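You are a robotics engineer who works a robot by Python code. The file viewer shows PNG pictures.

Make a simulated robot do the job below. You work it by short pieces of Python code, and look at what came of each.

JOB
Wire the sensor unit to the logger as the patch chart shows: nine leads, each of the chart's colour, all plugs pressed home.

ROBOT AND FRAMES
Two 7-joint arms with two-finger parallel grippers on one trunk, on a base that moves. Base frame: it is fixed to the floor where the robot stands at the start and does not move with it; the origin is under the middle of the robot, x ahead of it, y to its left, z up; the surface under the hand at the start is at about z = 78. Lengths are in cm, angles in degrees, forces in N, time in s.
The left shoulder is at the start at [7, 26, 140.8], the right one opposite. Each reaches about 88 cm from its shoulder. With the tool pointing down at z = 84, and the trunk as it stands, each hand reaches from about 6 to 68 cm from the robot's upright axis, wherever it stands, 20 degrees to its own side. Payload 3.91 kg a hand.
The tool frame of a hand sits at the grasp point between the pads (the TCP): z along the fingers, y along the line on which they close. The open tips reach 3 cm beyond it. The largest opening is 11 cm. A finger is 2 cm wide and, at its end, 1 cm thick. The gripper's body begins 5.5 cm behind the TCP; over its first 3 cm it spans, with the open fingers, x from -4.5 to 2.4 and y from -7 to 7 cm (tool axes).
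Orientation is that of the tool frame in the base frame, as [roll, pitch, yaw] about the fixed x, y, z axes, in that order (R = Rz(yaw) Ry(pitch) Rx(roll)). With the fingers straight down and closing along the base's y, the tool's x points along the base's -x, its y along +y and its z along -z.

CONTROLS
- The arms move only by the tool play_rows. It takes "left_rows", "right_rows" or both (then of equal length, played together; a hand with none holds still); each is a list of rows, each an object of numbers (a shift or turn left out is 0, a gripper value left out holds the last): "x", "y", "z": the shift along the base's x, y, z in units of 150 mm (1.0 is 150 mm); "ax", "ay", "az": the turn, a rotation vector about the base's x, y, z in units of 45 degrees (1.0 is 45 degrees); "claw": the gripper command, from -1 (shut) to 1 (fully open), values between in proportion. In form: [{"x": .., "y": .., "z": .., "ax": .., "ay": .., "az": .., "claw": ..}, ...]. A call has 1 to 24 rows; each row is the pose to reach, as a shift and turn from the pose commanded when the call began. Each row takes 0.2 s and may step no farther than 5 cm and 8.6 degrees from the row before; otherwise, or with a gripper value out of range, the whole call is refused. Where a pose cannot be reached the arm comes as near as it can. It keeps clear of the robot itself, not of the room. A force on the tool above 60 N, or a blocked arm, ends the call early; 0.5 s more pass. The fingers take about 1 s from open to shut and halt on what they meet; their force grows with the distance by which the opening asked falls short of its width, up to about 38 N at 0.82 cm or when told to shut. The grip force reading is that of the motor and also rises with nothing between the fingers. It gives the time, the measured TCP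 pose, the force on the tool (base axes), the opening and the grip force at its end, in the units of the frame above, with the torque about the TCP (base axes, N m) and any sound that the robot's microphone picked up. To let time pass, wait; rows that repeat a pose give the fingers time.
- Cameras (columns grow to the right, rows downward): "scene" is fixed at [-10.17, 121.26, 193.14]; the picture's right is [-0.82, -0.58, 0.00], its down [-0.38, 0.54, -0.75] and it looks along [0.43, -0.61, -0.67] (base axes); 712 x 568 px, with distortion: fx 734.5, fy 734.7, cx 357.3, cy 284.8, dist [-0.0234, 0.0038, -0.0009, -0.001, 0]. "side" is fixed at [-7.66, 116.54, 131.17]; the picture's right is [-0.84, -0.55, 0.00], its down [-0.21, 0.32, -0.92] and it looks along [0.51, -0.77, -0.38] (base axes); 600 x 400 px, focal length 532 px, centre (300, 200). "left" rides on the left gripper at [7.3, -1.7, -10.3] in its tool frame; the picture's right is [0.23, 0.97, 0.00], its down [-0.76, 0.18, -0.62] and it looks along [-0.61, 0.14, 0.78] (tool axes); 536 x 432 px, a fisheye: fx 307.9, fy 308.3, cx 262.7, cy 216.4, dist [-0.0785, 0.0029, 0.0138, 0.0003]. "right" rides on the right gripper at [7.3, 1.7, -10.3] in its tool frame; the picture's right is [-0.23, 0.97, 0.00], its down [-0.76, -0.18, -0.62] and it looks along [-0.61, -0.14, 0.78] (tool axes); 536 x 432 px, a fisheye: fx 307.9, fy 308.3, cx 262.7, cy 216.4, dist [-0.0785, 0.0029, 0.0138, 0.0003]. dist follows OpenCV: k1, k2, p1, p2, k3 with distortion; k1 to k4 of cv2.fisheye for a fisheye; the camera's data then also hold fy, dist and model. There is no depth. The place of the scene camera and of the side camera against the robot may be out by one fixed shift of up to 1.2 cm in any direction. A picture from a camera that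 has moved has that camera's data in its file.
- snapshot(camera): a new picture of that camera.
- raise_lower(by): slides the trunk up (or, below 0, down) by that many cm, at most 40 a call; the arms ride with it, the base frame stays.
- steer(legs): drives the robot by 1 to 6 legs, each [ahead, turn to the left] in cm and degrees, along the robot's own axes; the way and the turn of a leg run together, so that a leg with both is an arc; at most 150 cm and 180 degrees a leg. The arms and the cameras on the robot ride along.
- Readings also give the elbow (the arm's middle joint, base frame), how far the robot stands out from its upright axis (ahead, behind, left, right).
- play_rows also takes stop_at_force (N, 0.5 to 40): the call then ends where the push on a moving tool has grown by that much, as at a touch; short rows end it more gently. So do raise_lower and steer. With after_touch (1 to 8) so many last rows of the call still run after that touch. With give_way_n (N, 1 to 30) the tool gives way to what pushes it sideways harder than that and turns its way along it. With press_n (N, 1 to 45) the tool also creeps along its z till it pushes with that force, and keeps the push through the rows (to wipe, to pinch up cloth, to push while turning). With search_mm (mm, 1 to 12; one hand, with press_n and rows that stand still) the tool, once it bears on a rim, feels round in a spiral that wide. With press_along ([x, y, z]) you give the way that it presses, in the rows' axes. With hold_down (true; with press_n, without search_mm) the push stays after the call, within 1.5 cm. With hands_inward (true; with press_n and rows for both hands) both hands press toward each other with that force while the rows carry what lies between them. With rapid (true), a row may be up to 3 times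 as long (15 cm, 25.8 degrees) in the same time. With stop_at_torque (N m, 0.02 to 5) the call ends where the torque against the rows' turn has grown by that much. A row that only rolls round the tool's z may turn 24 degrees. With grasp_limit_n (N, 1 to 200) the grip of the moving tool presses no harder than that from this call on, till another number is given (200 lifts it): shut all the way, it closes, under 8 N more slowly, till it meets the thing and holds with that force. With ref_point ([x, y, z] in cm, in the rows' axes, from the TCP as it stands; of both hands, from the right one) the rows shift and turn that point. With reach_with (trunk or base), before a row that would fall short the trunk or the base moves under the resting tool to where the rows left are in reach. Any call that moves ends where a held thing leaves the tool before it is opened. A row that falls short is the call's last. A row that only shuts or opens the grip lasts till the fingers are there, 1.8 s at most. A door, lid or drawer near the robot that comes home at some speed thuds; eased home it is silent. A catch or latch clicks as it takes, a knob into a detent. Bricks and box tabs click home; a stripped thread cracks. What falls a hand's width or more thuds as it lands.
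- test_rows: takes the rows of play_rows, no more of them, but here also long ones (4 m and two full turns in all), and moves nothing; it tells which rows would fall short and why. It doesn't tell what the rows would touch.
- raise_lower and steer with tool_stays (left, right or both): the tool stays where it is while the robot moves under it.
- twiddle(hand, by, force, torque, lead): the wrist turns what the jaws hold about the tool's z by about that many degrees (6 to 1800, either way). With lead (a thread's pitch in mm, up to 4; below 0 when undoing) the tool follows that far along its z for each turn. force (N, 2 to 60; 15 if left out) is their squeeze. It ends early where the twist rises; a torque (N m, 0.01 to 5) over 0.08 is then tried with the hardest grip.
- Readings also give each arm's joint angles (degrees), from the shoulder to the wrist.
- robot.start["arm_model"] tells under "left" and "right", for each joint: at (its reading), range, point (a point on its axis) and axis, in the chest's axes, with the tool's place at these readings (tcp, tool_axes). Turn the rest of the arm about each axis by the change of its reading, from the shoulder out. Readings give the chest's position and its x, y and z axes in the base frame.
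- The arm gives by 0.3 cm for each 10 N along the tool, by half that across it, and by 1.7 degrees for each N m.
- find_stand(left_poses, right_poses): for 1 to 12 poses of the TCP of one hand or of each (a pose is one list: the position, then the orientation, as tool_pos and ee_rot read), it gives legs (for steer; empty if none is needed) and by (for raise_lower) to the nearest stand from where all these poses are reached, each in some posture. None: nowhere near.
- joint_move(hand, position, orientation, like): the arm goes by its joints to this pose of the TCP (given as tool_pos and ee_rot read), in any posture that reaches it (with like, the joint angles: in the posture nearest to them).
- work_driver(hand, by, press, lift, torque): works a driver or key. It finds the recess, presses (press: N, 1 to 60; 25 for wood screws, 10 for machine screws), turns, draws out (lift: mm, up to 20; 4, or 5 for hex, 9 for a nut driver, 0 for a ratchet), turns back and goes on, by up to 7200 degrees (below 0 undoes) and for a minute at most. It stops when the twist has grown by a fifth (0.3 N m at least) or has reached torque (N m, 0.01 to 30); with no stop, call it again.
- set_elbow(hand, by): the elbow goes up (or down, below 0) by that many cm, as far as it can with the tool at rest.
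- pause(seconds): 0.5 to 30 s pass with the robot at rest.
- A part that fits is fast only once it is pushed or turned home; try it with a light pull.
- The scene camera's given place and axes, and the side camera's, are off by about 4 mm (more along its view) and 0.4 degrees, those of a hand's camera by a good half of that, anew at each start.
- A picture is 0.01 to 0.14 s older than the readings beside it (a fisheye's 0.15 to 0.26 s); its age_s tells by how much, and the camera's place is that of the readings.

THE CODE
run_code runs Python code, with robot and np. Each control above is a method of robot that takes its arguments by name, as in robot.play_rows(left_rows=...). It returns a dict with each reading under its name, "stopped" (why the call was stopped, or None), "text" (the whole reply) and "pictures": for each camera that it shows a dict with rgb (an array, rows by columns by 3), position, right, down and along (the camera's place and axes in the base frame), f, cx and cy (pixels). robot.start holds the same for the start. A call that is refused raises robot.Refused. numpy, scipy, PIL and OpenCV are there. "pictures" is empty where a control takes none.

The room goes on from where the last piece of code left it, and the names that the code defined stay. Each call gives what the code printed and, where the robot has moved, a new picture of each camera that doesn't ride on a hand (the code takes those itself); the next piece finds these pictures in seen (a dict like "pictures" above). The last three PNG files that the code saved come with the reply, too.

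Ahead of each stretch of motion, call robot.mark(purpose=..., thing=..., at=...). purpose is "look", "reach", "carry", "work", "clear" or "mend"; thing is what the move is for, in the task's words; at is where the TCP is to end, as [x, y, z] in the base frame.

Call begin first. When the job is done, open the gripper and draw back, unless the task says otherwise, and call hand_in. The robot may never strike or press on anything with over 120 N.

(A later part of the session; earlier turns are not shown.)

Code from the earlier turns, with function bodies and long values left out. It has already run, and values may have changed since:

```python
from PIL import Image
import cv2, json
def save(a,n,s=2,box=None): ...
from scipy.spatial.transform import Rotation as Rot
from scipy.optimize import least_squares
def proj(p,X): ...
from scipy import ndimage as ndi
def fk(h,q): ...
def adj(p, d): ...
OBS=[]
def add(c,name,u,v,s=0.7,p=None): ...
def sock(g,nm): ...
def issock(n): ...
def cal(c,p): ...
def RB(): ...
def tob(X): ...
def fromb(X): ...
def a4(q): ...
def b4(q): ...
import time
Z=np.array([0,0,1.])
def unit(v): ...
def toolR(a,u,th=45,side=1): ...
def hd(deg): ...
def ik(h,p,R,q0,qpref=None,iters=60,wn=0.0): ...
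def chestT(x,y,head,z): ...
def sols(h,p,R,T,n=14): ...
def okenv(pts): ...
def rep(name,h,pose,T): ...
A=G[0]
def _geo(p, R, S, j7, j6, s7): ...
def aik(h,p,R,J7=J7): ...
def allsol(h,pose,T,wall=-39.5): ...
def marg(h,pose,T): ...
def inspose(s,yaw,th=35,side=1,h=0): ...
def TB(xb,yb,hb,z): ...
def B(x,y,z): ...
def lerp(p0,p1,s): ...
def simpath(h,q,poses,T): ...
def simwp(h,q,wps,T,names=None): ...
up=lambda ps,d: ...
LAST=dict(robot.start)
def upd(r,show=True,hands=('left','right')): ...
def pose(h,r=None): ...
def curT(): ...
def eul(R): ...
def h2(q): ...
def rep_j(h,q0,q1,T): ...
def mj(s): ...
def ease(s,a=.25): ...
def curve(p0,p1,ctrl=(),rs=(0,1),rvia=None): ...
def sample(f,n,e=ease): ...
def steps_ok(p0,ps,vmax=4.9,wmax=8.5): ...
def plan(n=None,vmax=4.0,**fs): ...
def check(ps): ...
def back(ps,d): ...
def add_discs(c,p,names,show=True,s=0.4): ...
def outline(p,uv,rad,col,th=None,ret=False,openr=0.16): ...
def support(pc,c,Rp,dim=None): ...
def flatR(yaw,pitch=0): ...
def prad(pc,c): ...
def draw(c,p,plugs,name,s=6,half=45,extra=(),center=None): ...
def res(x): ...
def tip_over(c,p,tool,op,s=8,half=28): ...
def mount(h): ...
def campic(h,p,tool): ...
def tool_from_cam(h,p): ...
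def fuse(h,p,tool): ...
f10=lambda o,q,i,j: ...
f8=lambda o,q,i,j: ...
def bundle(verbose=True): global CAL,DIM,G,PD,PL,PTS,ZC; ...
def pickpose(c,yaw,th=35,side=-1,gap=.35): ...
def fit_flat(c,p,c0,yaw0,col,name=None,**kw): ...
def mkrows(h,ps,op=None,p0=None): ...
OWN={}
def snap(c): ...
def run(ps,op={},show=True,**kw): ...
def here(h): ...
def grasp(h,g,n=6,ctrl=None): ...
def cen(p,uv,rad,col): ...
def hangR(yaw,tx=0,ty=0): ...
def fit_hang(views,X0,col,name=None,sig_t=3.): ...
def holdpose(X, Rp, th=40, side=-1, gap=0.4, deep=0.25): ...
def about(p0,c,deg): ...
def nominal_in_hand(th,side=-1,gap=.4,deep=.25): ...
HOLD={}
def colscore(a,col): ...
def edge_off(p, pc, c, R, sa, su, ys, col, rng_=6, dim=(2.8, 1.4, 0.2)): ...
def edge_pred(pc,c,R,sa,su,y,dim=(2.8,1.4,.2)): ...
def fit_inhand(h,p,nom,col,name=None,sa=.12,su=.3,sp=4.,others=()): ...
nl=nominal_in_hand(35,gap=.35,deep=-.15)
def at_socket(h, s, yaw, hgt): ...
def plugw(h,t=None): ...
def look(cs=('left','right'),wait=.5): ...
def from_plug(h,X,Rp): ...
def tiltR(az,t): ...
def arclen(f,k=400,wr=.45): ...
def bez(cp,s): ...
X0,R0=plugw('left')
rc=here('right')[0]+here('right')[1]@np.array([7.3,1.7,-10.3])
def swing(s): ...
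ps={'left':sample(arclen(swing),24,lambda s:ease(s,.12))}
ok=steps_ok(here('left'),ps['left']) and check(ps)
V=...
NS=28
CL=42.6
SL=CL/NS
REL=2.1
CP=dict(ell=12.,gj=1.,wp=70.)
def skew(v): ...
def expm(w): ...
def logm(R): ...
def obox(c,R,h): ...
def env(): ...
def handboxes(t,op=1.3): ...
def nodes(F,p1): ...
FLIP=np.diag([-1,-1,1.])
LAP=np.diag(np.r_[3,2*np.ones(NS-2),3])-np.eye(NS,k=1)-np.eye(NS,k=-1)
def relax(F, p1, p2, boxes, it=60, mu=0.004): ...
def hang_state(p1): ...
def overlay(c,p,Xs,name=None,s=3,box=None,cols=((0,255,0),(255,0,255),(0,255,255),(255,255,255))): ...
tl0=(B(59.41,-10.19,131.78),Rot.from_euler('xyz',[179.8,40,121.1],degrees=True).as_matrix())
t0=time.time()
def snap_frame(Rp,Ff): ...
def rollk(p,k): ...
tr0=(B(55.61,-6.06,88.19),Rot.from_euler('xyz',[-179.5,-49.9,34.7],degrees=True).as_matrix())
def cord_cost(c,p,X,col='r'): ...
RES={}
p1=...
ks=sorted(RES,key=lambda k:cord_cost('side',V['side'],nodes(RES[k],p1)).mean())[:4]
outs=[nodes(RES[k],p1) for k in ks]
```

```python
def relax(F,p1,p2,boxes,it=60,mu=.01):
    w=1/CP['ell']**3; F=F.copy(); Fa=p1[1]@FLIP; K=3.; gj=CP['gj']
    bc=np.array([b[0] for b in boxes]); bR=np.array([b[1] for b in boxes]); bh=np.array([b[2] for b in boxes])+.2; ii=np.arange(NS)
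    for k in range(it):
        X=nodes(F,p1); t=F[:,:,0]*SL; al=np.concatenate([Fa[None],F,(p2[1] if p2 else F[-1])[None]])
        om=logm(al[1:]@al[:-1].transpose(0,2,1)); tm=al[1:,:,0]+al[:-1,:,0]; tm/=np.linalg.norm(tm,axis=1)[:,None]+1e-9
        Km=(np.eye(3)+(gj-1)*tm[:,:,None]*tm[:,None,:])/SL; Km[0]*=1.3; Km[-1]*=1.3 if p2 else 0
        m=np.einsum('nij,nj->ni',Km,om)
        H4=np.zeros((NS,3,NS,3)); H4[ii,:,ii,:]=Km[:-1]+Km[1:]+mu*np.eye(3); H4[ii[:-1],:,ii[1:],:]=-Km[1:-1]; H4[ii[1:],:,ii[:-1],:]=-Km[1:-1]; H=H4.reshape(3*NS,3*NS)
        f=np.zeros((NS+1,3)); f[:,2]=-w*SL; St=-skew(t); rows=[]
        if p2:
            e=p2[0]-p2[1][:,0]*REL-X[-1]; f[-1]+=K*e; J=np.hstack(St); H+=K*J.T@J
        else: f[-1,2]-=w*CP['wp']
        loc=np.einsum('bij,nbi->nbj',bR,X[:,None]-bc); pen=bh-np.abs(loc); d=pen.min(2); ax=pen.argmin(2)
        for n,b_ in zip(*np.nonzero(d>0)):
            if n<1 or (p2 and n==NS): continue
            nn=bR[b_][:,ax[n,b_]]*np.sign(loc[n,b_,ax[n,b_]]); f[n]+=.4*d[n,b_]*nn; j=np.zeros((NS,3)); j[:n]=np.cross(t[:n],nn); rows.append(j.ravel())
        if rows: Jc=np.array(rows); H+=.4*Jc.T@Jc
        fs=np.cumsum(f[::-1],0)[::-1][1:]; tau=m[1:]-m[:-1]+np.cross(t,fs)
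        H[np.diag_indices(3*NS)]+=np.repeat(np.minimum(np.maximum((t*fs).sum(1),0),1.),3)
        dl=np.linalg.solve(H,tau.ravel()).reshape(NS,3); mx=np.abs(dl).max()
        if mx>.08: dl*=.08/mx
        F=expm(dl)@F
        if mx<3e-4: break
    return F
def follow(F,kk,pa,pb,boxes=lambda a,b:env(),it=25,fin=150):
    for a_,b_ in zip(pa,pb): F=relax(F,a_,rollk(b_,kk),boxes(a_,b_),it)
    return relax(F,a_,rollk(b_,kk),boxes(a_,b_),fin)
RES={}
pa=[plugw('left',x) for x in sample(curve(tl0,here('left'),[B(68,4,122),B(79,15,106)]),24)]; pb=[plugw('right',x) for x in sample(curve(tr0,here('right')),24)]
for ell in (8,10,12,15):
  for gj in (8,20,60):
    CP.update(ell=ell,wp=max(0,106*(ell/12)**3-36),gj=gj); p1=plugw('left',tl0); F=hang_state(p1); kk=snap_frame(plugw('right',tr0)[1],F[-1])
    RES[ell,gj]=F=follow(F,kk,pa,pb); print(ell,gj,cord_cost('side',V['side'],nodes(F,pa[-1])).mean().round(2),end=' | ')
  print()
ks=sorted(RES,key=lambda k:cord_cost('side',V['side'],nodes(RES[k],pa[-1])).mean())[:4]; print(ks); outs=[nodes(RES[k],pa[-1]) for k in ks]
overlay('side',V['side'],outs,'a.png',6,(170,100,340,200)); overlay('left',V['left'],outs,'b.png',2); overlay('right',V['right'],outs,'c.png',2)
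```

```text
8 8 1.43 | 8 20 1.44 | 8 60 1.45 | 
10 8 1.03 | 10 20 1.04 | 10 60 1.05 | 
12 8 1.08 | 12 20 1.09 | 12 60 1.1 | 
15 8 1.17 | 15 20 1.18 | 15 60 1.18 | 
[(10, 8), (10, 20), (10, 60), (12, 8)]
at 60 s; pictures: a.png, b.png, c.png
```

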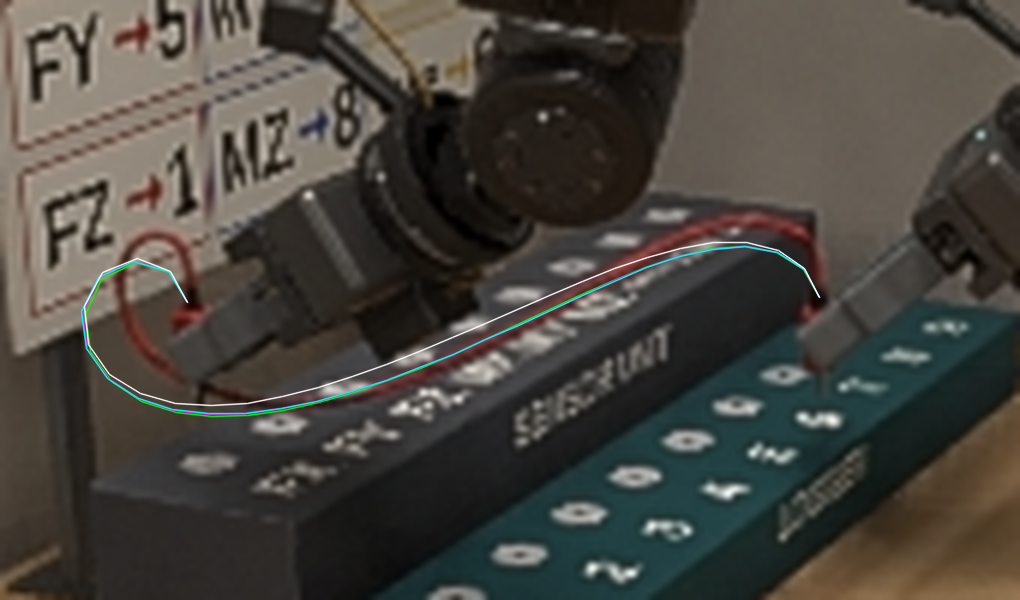

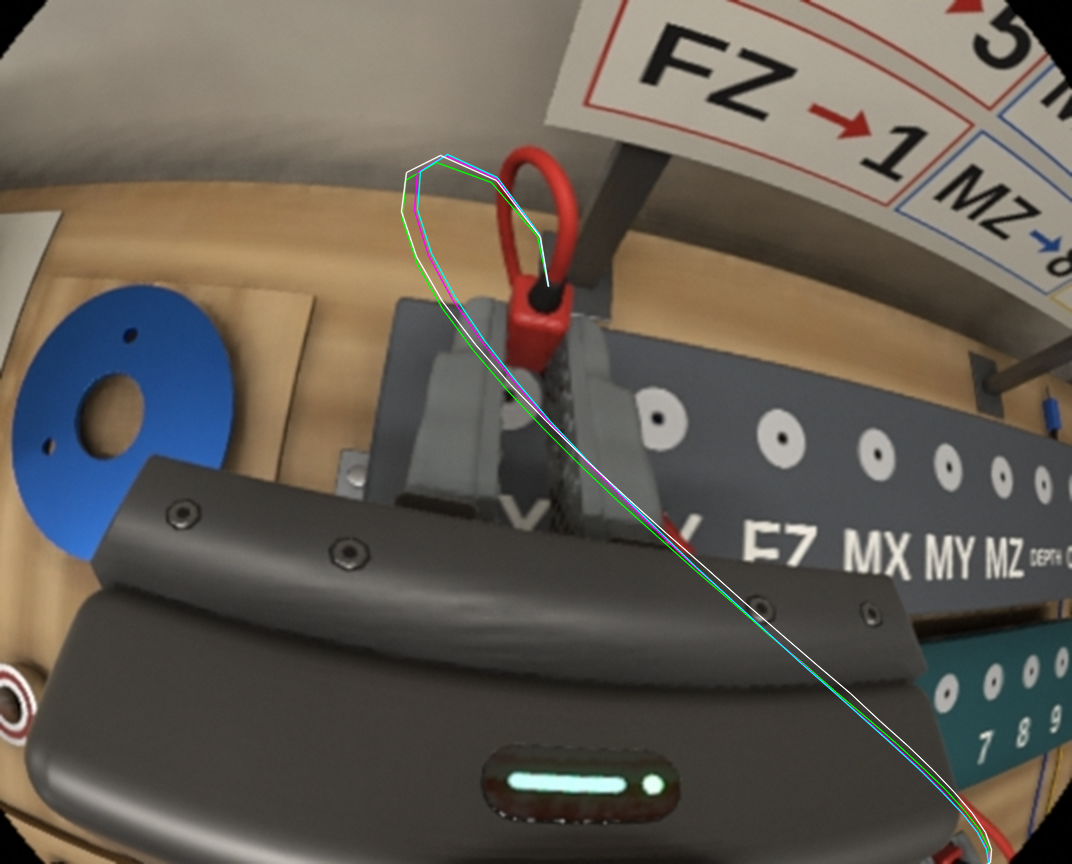

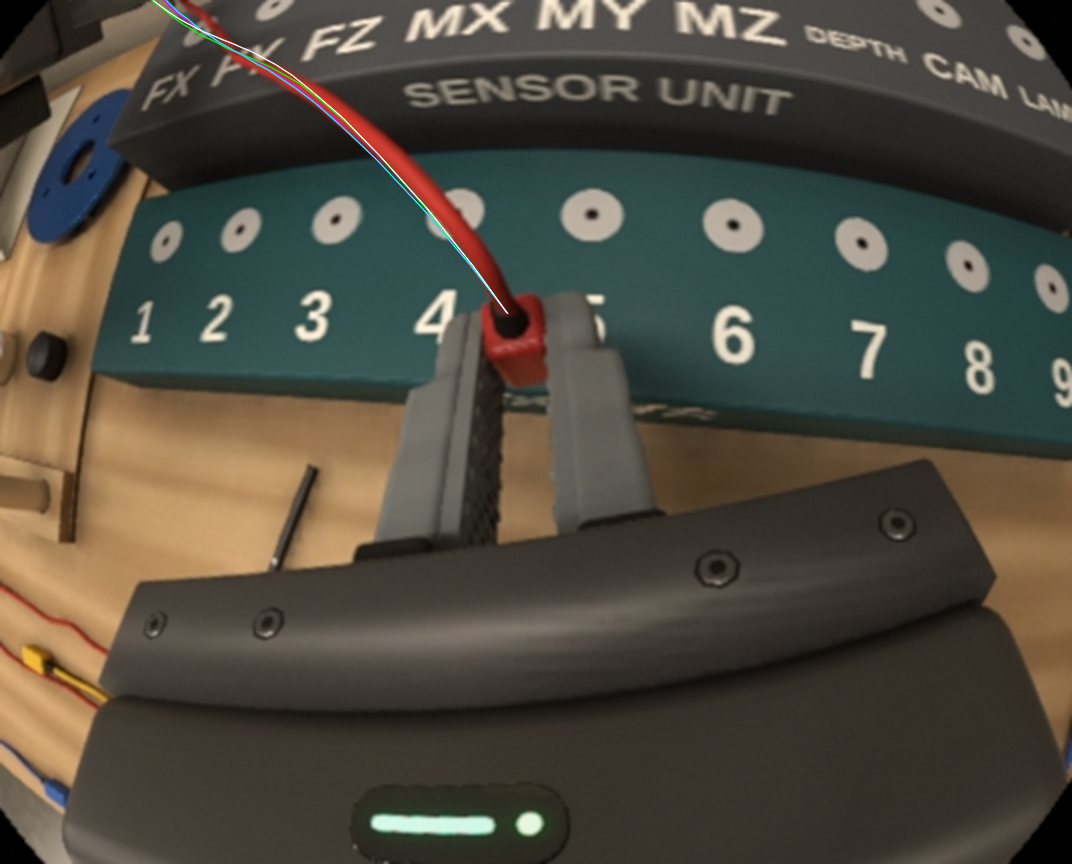

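```python
REL=3.3; CL=40.6; NS=26; SL=CL/NS
CP.update(ell=10,wp=28,gj=20); p1=plugw('left',tl0); F=hang_state(p1); print('hang',tob(nodes(F,p1)[-1]+F[-1][:,0]*REL)); kk=snap_frame(plugw('right',tr0)[1],F[-1])
F0=follow(F,kk,pa,pb); overlay('side',V['side'],[nodes(F0,pa[-1])],'a.png',6,(170,100,340,200))
def upright(s,yaw,h=0): return s+Z*(1.4+h),hangR(A+yaw)
def lin(a,b,n=10): return [lerp(a,b,s) for s in np.linspace(0,1,n+1)[1:]]
def clear_of(X,c):
    k=X[:,2]<c[2]+1.; return np.linalg.norm((X[k]-c)[:,:2],axis=1).min() if k.any() else 99
def plot_cords(Xs,name,labels=None):
    S=13; im=np.full((62*S//1,112*S,3),255,np.uint8)[:60*S]
    top=lambda b:(int((32-b[1])*S),int((96-b[0])*S)); frt=lambda b:(int((32-b[1])*S),int((60-(b[2]-80)*.999+0)*S-S*0)); sid=lambda b:(int((b[0]-50+66)*S),int((112-b[2])*S))
    for i in range(1,10):
        for r in 'LS':
            b=tob(sock(G,r+str(i))); cv2.circle(im,top(b),int(1.15*S),(120,120,120),1); cv2.putText(im,r+str(i),(top(b)[0]-9,top(b)[1]+30),0,.4,(0,0,0)); cv2.circle(im,sid(b),4,(0,0,0),-1)
    cols=[(220,0,0),(0,150,0),(0,0,230),(200,0,200),(0,170,170),(200,140,0),(0,0,0),(120,120,255),(130,70,0)]
    for i,X in enumerate(Xs):
        b=tob(X)
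        for a_,c_ in zip(b[:-1],b[1:]):
            cv2.line(im,top(a_),top(c_),cols[i%9],1 if a_[2]>93 else 3,cv2.LINE_AA); cv2.line(im,sid(a_),sid(c_),cols[i%9],2,cv2.LINE_AA)
        if labels: cv2.putText(im,str(labels[i]),(900,520+18*i),0,.5,cols[i%9])
    Image.fromarray(im[:int(54*S)]).save(name)
S1=sock(G,'S1'); L3=sock(G,'L3'); o1=[];o2=[];lb=[]
for h_,w_,y2 in((-3,(64,-5,87),15),(-30,(64,-5,87),-10),(-30,(72,-8,88),0),(-15,(76,-9,92),0),(-35,(76,-9,92),-10),(30,(64,-5,87),45)):
    a1=upright(S1,h_,3.6); b1=upright(B(*w_),y2); F=follow(F0,kk,lin(pa[-1],a1),lin(pb[-1],b1))
    a2=upright(S1,h_); F=follow(F,kk,lin(a1,a2,3),[b1]*3); X=nodes(F,a2); o1.append(X); lb.append((h_,w_,y2))
    b2=upright(L3,y2); F=follow(F,kk,[a2]*12,lin(b1,b2,12)); X2=nodes(F,a2); o2.append(X2)
    print(h_,w_,y2,'clear1 %.1f clear2 %.1f'%(clear_of(X,a2[0]),clear_of(X2,b2[0])))
plot_cords(o1,'b.png',lb); plot_cords(o2,'c.png',lb)
```

```text
hang [56.88 -4.18 86.63]
-3 (64, -5, 87) 15 clear1 0.6 clear2 99.0
-30 (64, -5, 87) -10 clear1 2.5 clear2 99.0
-30 (72, -8, 88) 0 clear1 4.8 clear2 99.0
-15 (76, -9, 92) 0 clear1 99.0 clear2 0.7
-35 (76, -9, 92) -10 clear1 99.0 clear2 2.5
30 (64, -5, 87) 45 clear1 4.0 clear2 99.0
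at 60 s; pictures: a.png, b.png, c.png
```

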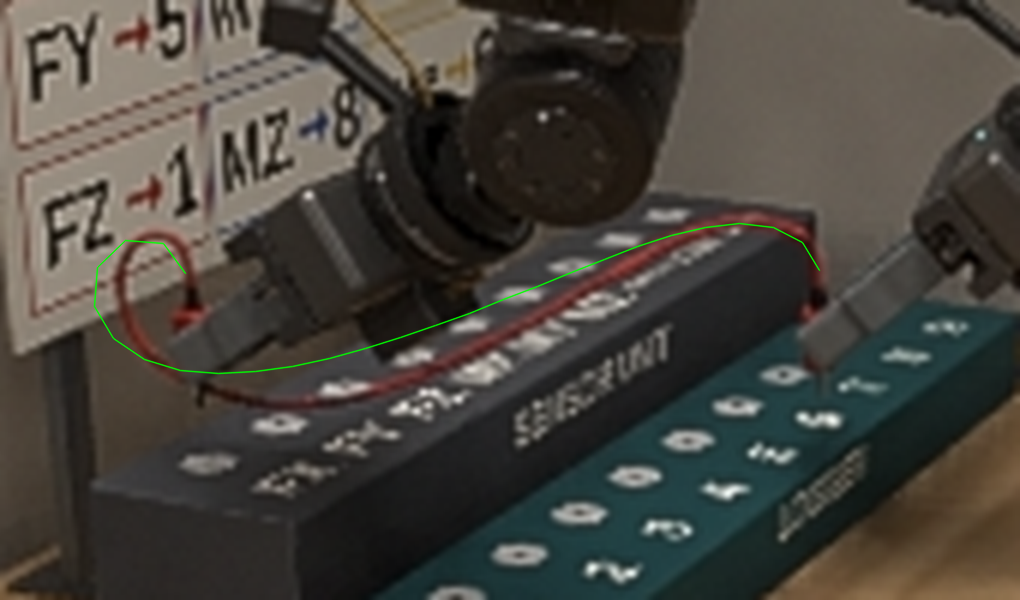

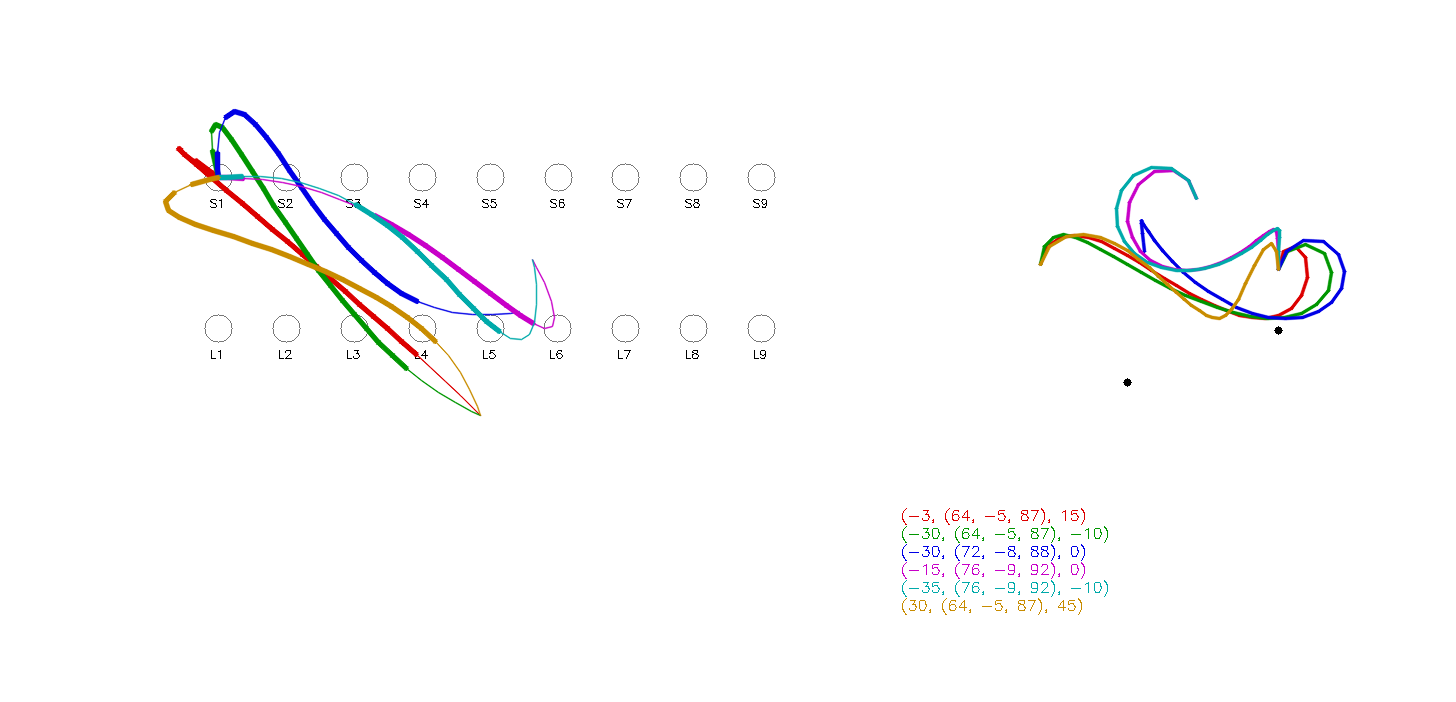

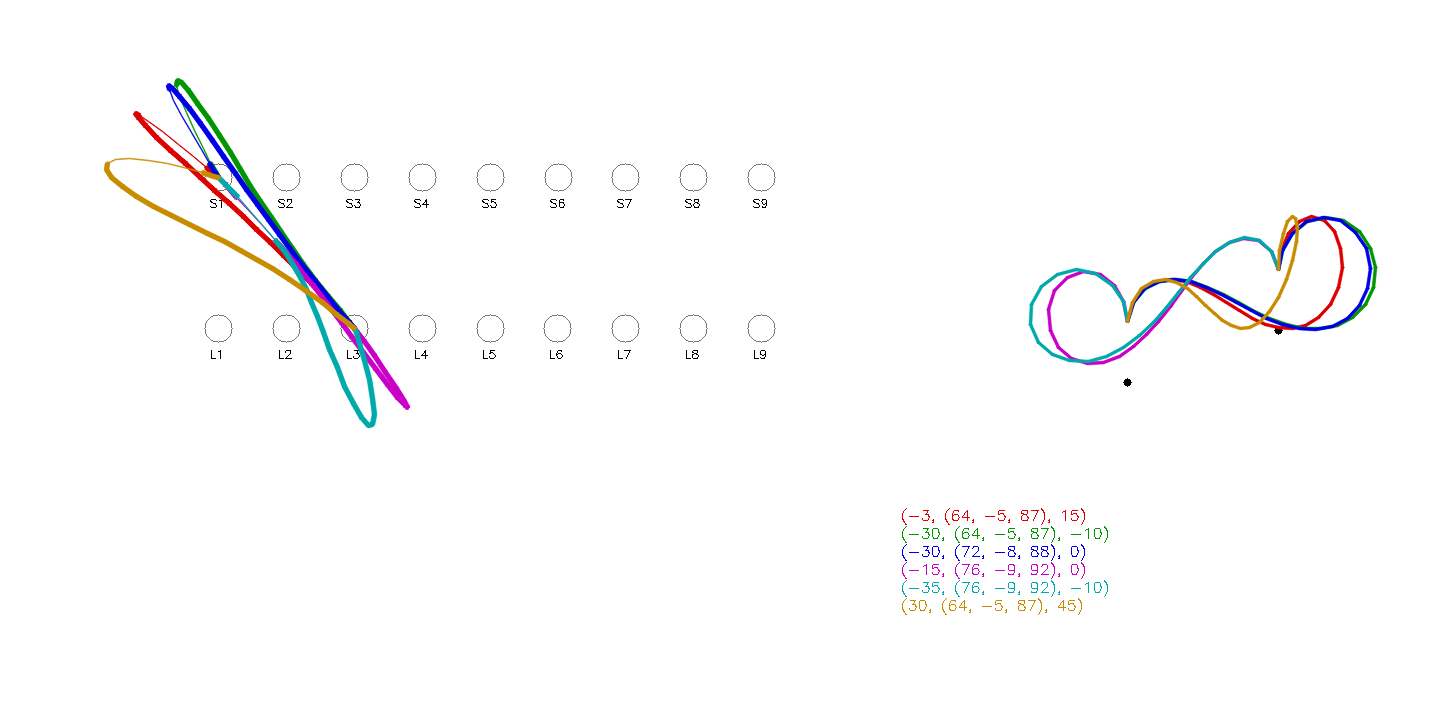

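```python
DIM=np.array([2.8,1.4,1.4,.3]); TZ=78.15
HOLD['left']=fit_inhand('left',V['left'],nl,'r'); HOLD['right']=fit_inhand('right',V['right'],nominal_in_hand(40),'r')
hl=at_socket('left',S1,-30,3.0); wr=at_socket('right',B(68,-6,88),-3,0)
ps=plan(n=8,left=curve(here('left'),hl),right=curve(here('right'),wr))
if check(ps):
    robot.mark(purpose='carry',thing='red lead to FX',at=at_socket('left',S1,-30,0)[0].tolist())
    run(ps); V=look(('left','right','side','scene'),1)
    pw=plugw('left')
    Image.fromarray(np.hstack([draw('left',V['left'],[pw],None,5,60,[S1]),draw('side',V['side'],[pw],None,10,30,[S1]),draw('scene',V['scene'],[pw],None,10,30,[S1])])).save('a.png')
```

```text
inhand left da,du,pitch [-0.02 -0.26 -0.56] res px [ 0.1 -0.1  0.3 -0.2  0.1  0.1 -0.4] [-1, -1, 1, 1, 1, 1, 1]
inhand right da,du,pitch [ 0.   -0.02  1.07] res px [-0.1 -0.2  0.3 -0.3 -0.2 -0.2  0.2  1.7] [-1, -1, -1, 1, 1, 1, 1, 1]
sim left 8 q [  90.   16. -142.   73.    4.  -23.  -54.] err 0.0 marg 5 elb [ 52.  40. 125.] minY 16 minZ 124
sim right 8 q [  32.   14.  -50.   96.    8.  -73. -139.] err 0.0 marg 30 elb [ 29. -25.  97.] minY -25 minZ 93
test: every row is in reach
t 62.4 stopped None chest [  4.32  10.74 127.68]
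  left posB [79.98 16.55 92.32] rot [179.6, -55.6, -21.3] F [0.1, 0.8, 0.2] open 1.25 gf 38.3 q [  82.   22. -121.   74.   -4.  -23.  -70.] elbB [ 50.  44. 121.]
  right posB [66.03 -5.9  91.19] rot [179.7, -48.9, 5.6] F [0.4, 0.3, -0.4] open 1.25 gf 38.0 q [  32.   14.  -50.   96.    8.  -73. -139.] elbB [ 29. -25.  97.]
  extra {"left joints allow a turn about the tool's z of": [120.0, -350.0], "right joints allow a turn about the tool's z of": [100.0, -170.0]}
at 62 s; pictures: scene, side, l.png, r.png, a.png
```

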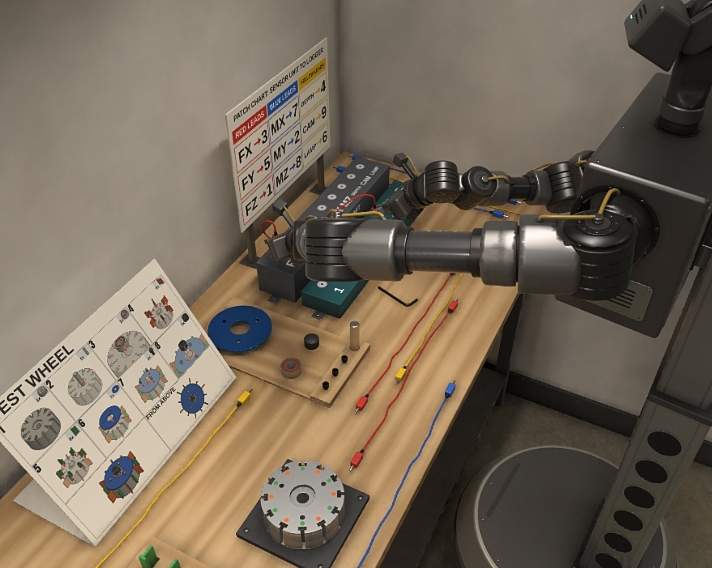

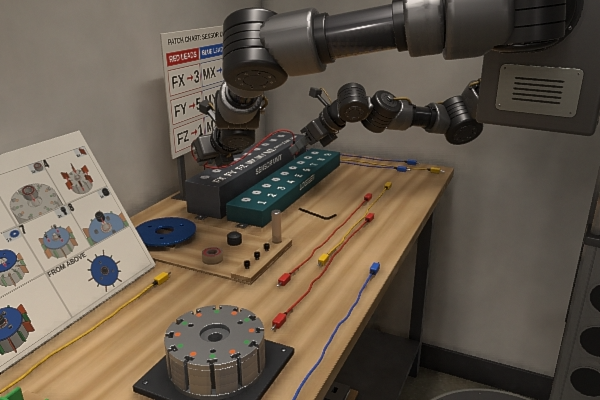

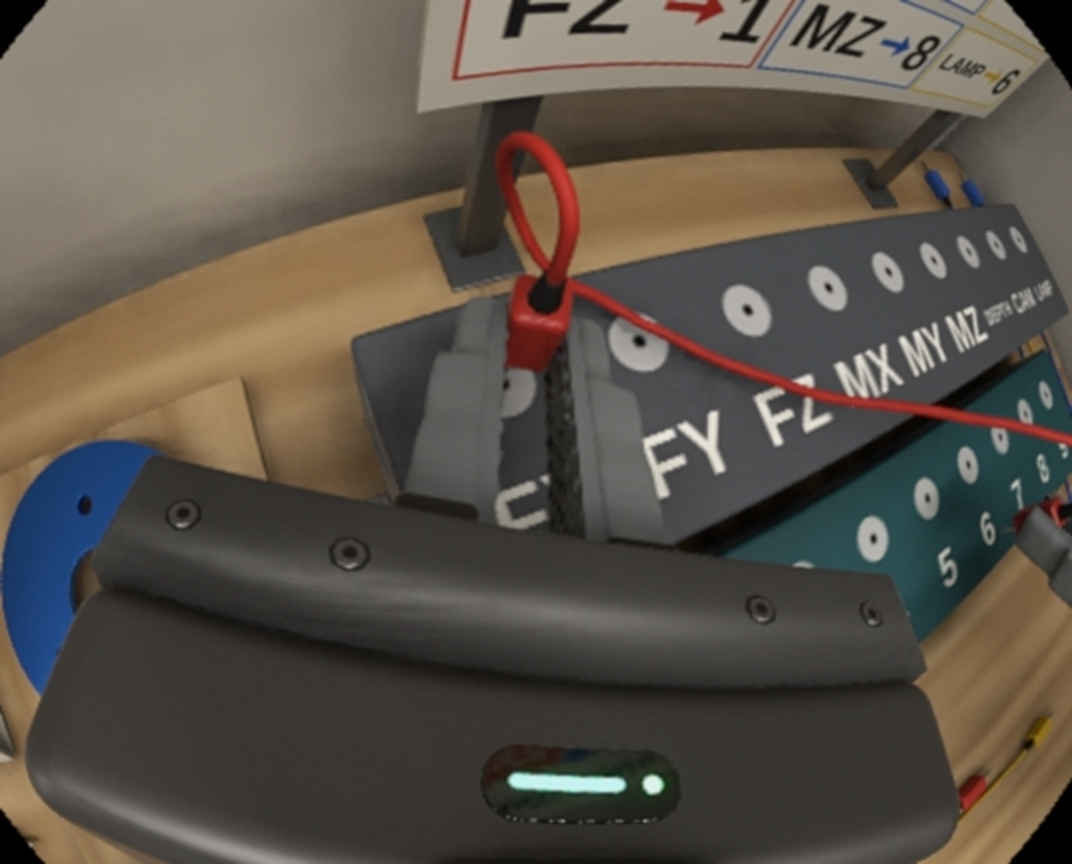

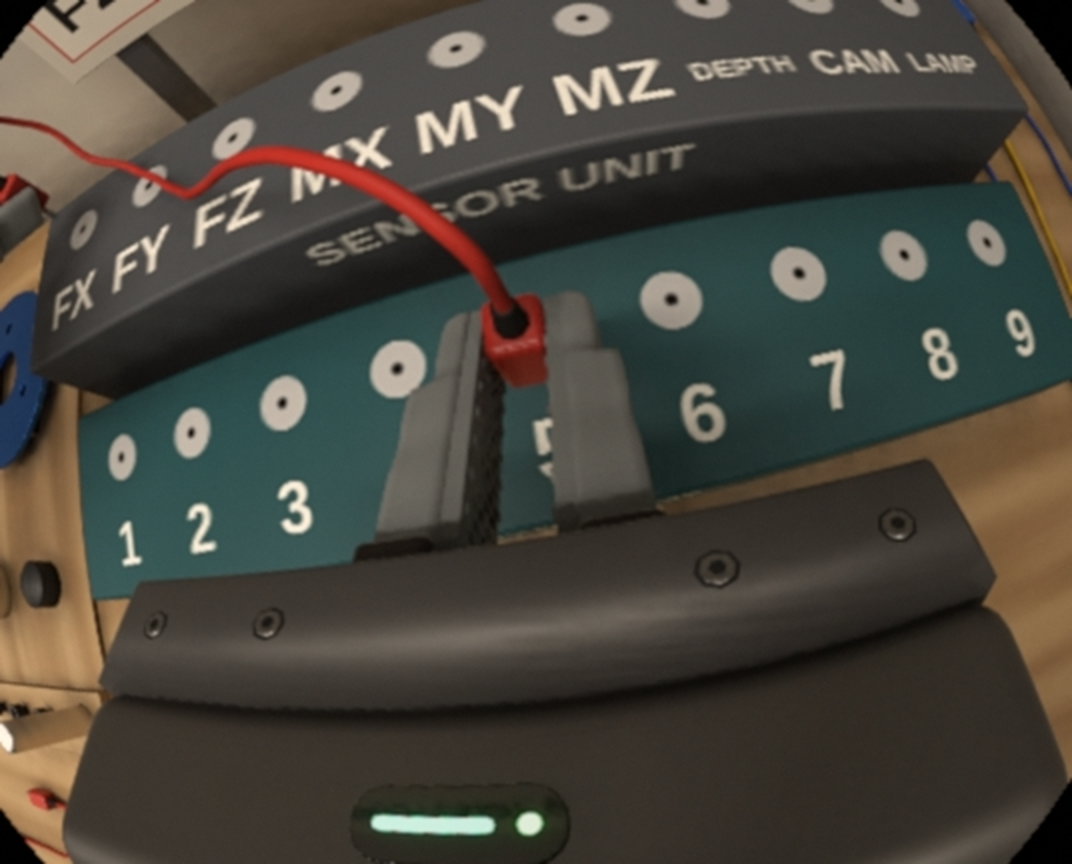

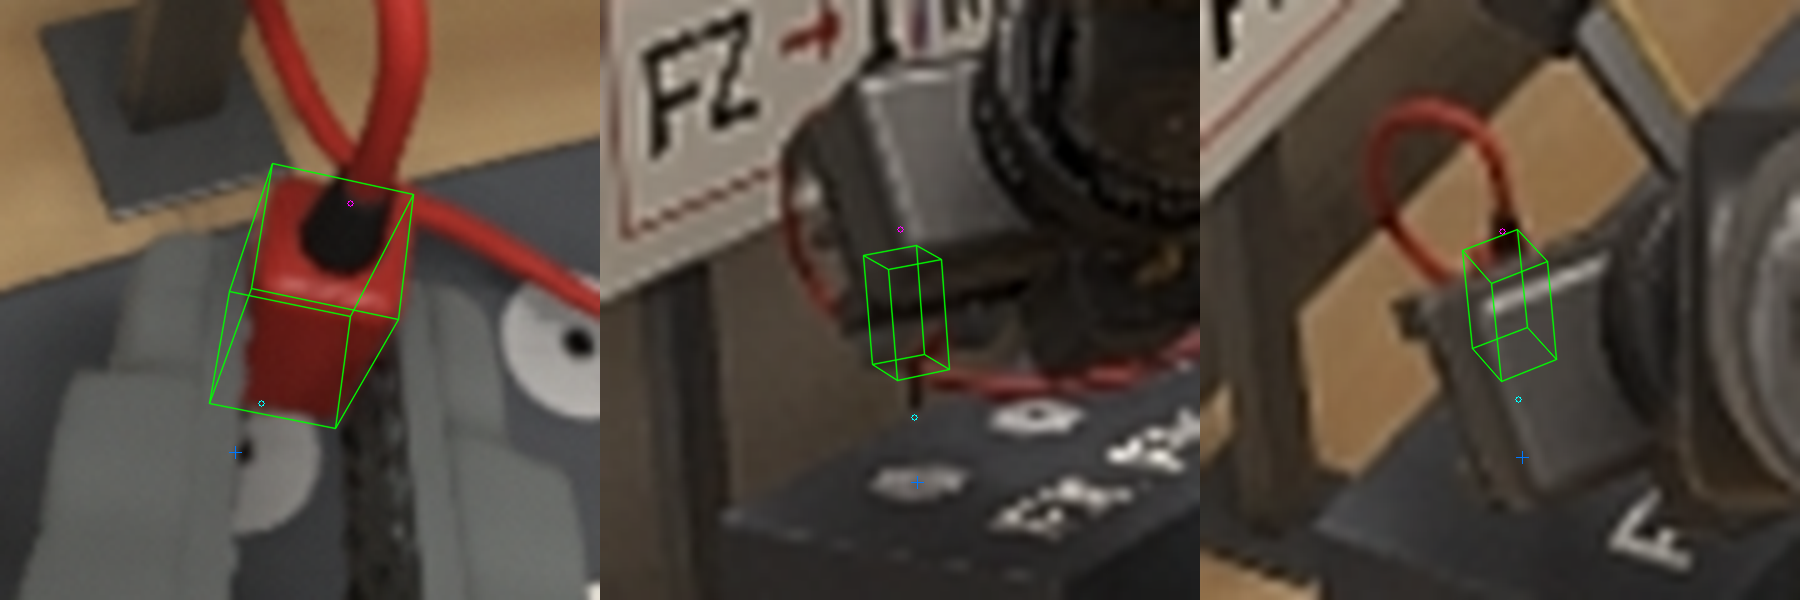

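```python
def hole(p,pc,X):
    u,v=proj(pc,X); H_,W_=p['rgb'].shape[:2]; sc_=pc['f']/np.linalg.norm(X-pc['position']); r=int(max(4,.55*sc_))
    if not(r+2<u<W_-r-3 and r+2<v<H_-r-3): return None
    th=np.linspace(0,2*np.pi,24,endpoint=False); g=p['rgb'].astype(float); gm=g.min(2)
    ring=proj(pc,X+.65*np.c_[np.cos(th),np.sin(th),0*th]); rv=ndi.map_coordinates(gm,[ring[:,1],ring[:,0]],order=1)
    if np.percentile(rv,15)<.62*np.percentile(rv,85) or np.median(rv)<70: return None
    x0,y0=int(u)-r,int(v)-r; big=cv2.resize(gm[y0:y0+2*r+1,x0:x0+2*r+1],None,fx=6,fy=6,interpolation=cv2.INTER_CUBIC)
    yy,xx=np.mgrid[:big.shape[0],:big.shape[1]]; xx=x0+(xx+.5)/6-.5; yy=y0+(yy+.5)/6-.5
    m=np.zeros(big.shape,np.uint8); cv2.fillPoly(m,[((ring-[x0,y0]+.5)*6).astype(np.int32)],1)
    lo=big[m>0].min(); hi=np.median(rv)
    if lo>.7*hi: return None
    w=np.maximum((hi+lo)/2-big,0)*m
    return np.array([(w*xx).sum(),(w*yy).sum()])/w.sum()
ALL=[r+str(i) for r in 'LS' for i in range(1,10)]; FULL=set()
def local_shift(h,p,name,keep=True):
    pc=cal(h,p); s=sock(G,name); obs=[]
    for n in ALL:
        if n in FULL: continue
        X=sock(G,n); q=hole(p,pc,X)
        if q is not None and np.linalg.norm(q-proj(pc,X))<5: obs.append((n,X,q))
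    def res(d): return np.concatenate([(proj(pc,X+d)-q)/(.35+.03*np.linalg.norm(X-s)) for n,X,q in obs]+[d/[.1,.1,.07]])
    r=least_squares(res,np.zeros(3),loss='soft_l1'); d=r.x
    print('local',name,d,[(n,(proj(pc,X+d)-q).round(1).tolist()) for n,X,q in obs])
    if keep:
        for n,X,q in obs: OBS.append((h,p,n,q[0],q[1],.45))
    return s+d
def insert(h,s,yaw,force=16):
    t=at_socket(h,s,yaw,1.62); ps={h:sample(curve(here(h),t),3)}
    run(ps,show=False); z0=plugw(h)[0][2]-1.4-s[2]
    r=robot.play_rows(**{h+'_rows':[{}]*3},press_n=force,search_mm=3,press_along=[0,0,-1]); OWN.clear(); upd(r,True,(h,))
    X=plugw(h)[0]; print('face before %.2f after %.2f'%(z0,X[2]-1.4-s[2]),'xy off',tob(X-s)[:2]); return r
HOLD['left']=fit_inhand('left',V['left'],nl,'r'); s=local_shift('left',V['left'],'S1'); local_shift('right',V['right'],'L3')
robot.mark(purpose='work',thing='red plug into FX',at=at_socket('left',s,-30,0)[0].tolist())
r=insert('left',s,-30); print(r['text'][-900:])
V=look(('left','right','side','scene'),.3); pw=plugw('left')
Image.fromarray(np.hstack([draw('left',V['left'],[pw],None,5,60,[S1]),draw('side',V['side'],[pw],None,10,30,[S1]),draw('right',V['right'],[pw],None,10,30,[S1])])).save('a.png')
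```

```text
inhand left da,du,pitch [-0.02 -0.26 -1.14] res px [ 0.4  0.1 -2.6 -0.3 -0.3  0.   0.2  0.4] [-1, -1, -1, 1, 1, 1, 1, 1]
local S1 [ 0.03 -0.12 -0.02] [('L4', [0.5, -0.3]), ('L5', [0.2, -0.3]), ('L6', [0.2, -0.0]), ('L7', [0.0, 0.1]), ('L8', [0.0, 0.1]), ('L9', [-0.2, -0.0]), ('S1', [-0.3, -0.1]), ('S3', [0.7, 0.2]), ('S4', [0.3, 0.4]), ('S5', [0.1, 0.4]), ('S6', [-0.1, 0.5]), ('S7', [-0.2, 0.4]), ('S8', [-0.2, 0.4])]
local L3 [0.01 0.09 0.12] [('L1', [0.2, -0.2]), ('L2', [0.0, -0.1]), ('L3', [-0.1, 0.0]), ('L4', [-0.2, 0.0]), ('L6', [-0.2, 0.1]), ('L7', [-0.1, 0.2]), ('L8', [0.2, 0.2]), ('L9', [0.3, 0.2]), ('S1', [0.6, -0.1]), ('S3', [0.5, -0.0]), ('S4', [0.3, 0.1]), ('S5', [0.3, 0.1]), ('S6', [0.2, 0.2])]
t 69.4 stopped stopped in row 3 (left hand): it sank and bears again, or is held from two sides; the commanded pose is now the measured one chest [  4.1   10.71 127.54]
  left posB [79.8  16.65 89.23] rot [-178.4, -60.0, -21.8] F [0.2, -1.2, 1.6] open 1.25 gf 37.9 q [  77.   21. -122.   70.    6.  -26.  -75.] elbB [ 50.  44. 117.]
  extra {'left_mean force': [-0.81, 1.09, 7.44], 'right_mean force': [-0.13, 0.07, -0.11], "left joints allow a turn about the tool's z of": [110.0, -340.0], 'the left tool went since the first touch': [-0.2, 0.17, -1.09], 'stopped in row 3 (left hand)': 'it sank and bears again, or is held from two sides; the commanded pose is now the measured one'}
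face before 1.65 after 0.07 xy off [-0.01  0.23]
-122.5, 69.9, 5.5, -25.6, -74.7]
left_elbow: [42.71, 50.26, 117.27]
right_tool_pos: [66.2, 3.79, 91.2]
right_ee_rot: [179.6, -48.8, 5.6]
right_contact_force: [0.1, 0.0, -0.1]
right_mean force: [-0.13, 0.07, -0.11]
right_ft_torque: [-0.02, -0.01, -0.03]
right_opening: 1.25
right_finger_force: 38.2
right_joint angles: [32.1, 14.4, -49.9, 96.5, 8.2, -73.1, -138.8]
right_elbow: [32.33, -20.69, 96.96]
left joints allow a turn about the tool's z of: [110.0, -340.0]
the left tool went since the first touch: [-0.2, 0.17, -1.09]
trunk travel left (down, up): [-78.6, 15.4]
robot x, y, heading: [2.54, 11.47, 2.0]
stands out: [78.0, 28.4, 45.8, 40.7]
chest position: [2.51, 11.19, 127.54]
chest axes: [[0.9992, 0.0388, 0.0002], [-0.0388, 0.9992, 0.0001], [-0.0002, -0.0001, 1.0]]
stopped in row 3 (left hand): it sank and bears again, or is held from two sides; the commanded pose is now the measured one
at 69 s; pictures: scene, side, l.png, r.png, a.png
```

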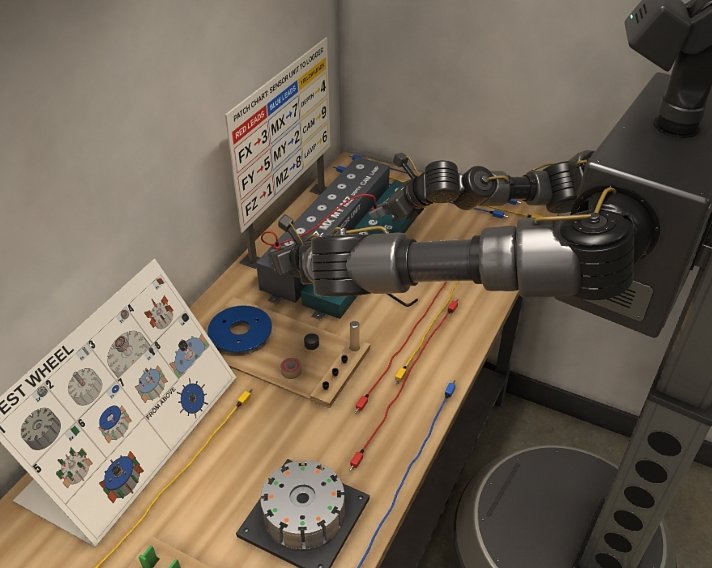

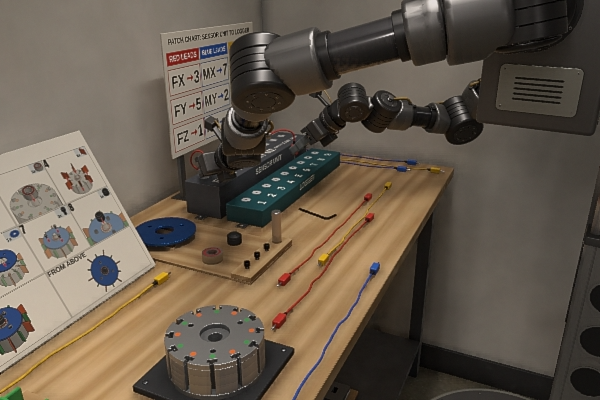

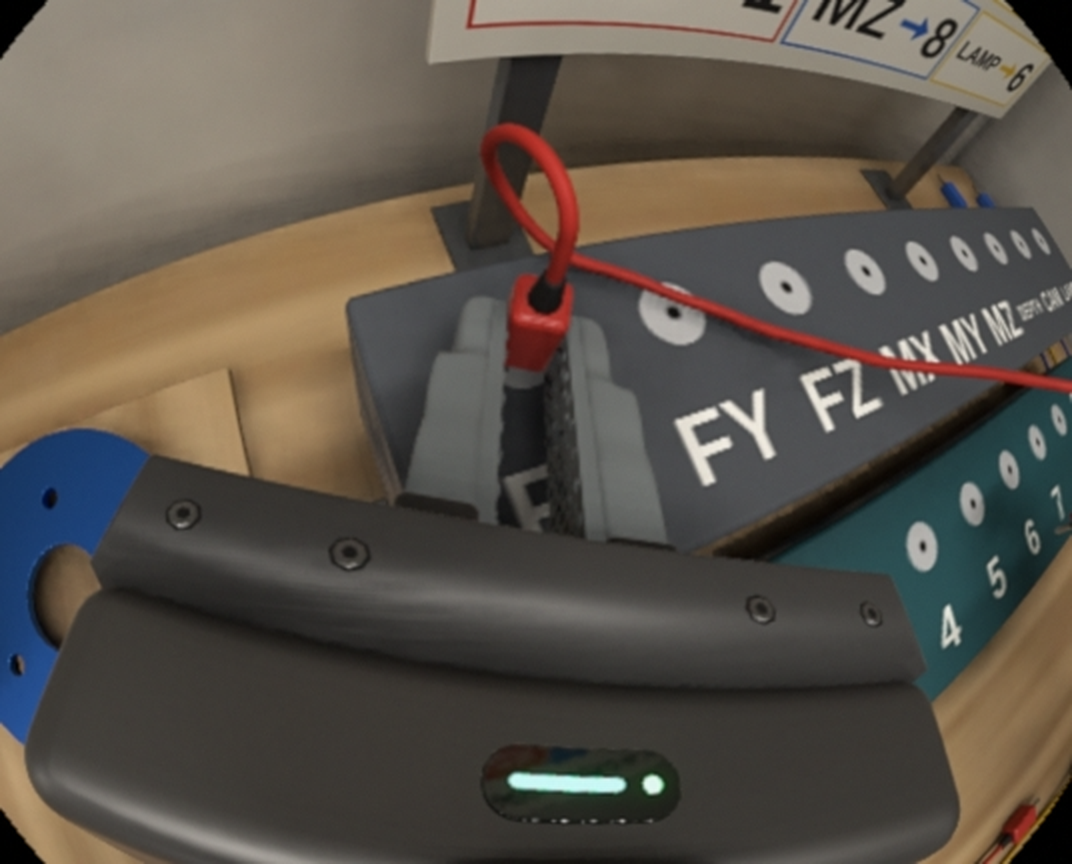

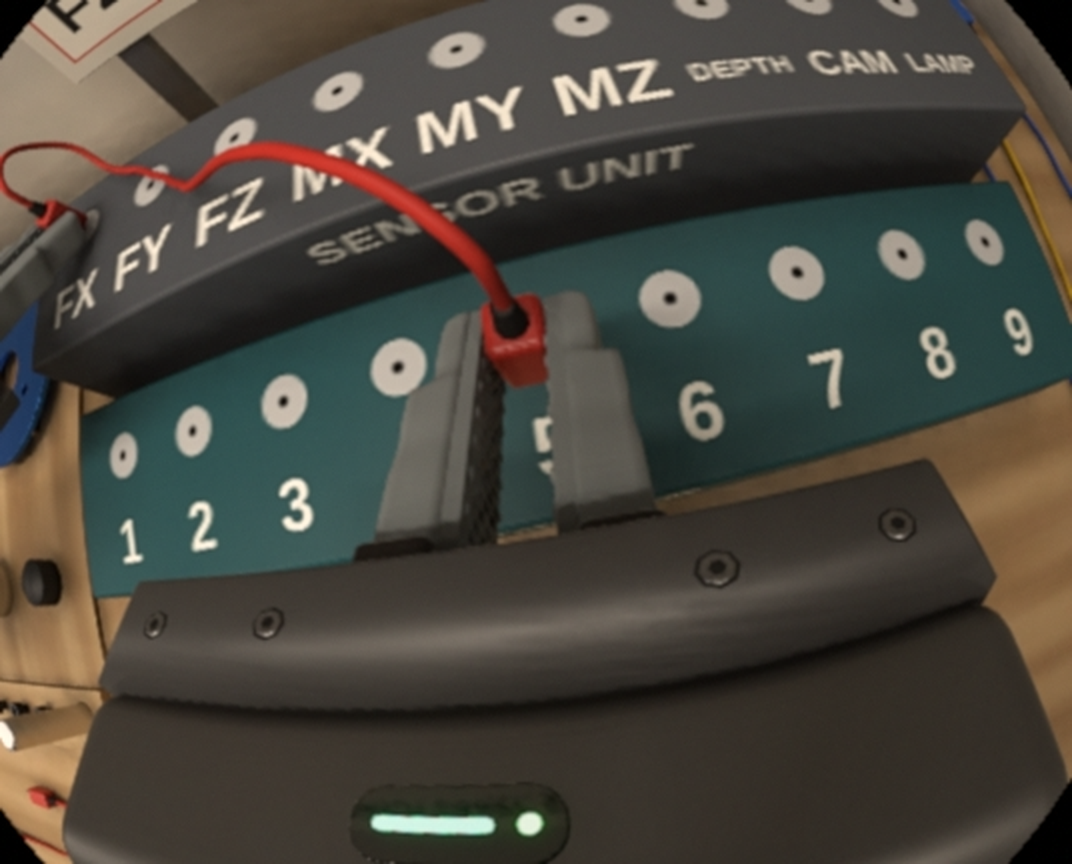

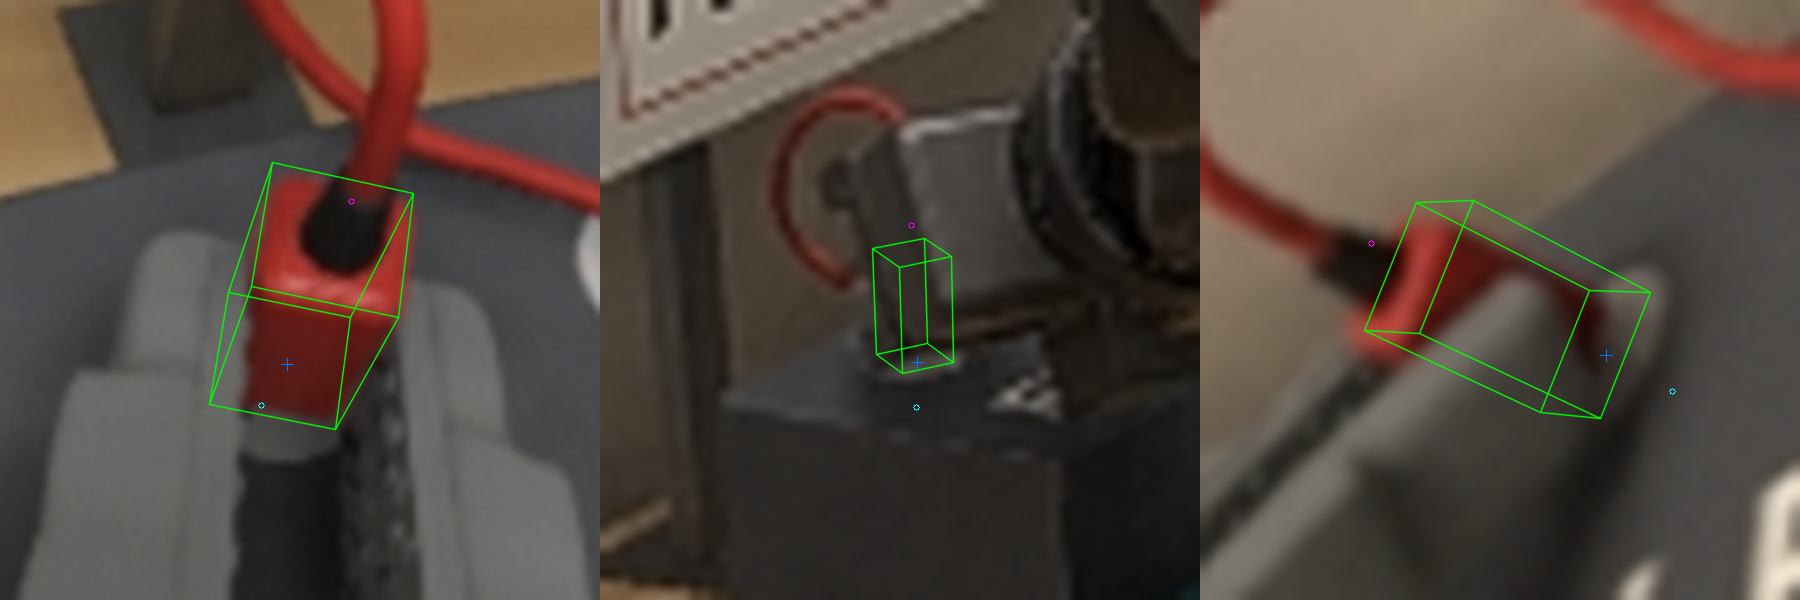

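```python
X,Rp=plugw('left'); face=X+Rp[:,0]*1.9
t1=from_plug('left',face+Z*1.9,hangR(A-30))
print(tob(face-S1),tob(t1[0]-here('left')[0]))
ps={'left':sample(curve(here('left'),t1),2,lambda s:s)+[(t1[0]-Z*d,t1[1]) for d in(.2,.4,.6,.8,1.0)]}
r=run(ps,stop_at_force=24); print(r['text'][-400:]); X,Rp=plugw('left'); print('face',tob(X+Rp[:,0]*1.4-S1),LAST['left_ft_torque'])
V=look(('left','right','side','scene'),.3); pw=plugw('left')
Image.fromarray(np.hstack([draw('left',V['left'],[pw],None,5,60,[S1]),draw('side',V['side'],[pw],None,10,30,[S1]),draw('right',V['right'],[pw],None,10,30,[S1])])).save('a.png')
```

```text
[ 0.05  0.08 -0.38] [ 0.24 -0.02  0.19]
t 71.2 stopped None chest [  3.93  10.83 127.59]
  left posB [79.97 16.51 89.04] rot [-179.8, -57.1, -21.8] F [-2.6, -0.6, 11.4] open 1.25 gf 38.0 q [  77.   21. -122.   68.    1.  -22.  -73.] elbB [ 50.  43. 118.]
  extra {"left joints allow a turn about the tool's z of": [120.0, -340.0], 'heard': 'snap'}
 14.5, -49.9, 96.5, 8.2, -73.0, -138.8]
right_elbow: [32.58, -20.88, 97.1]
left joints allow a turn about the tool's z of: [120.0, -340.0]
trunk travel left (down, up): [-78.6, 15.4]
robot x, y, heading: [2.54, 11.47, 2.0]
stands out: [78.1, 28.4, 45.4, 40.7]
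chest position: [2.32, 11.28, 127.59]
chest axes: [[0.9992, 0.0387, 0.0018], [-0.0387, 0.9993, 0.0004], [-0.0018, -0.0004, 1.0]]
heard: snap
face [ 0.11 -0.06 -0.28] [-0.09, -0.16, -0.05]
at 71 s; pictures: scene, side, l.png, r.png, a.png
```

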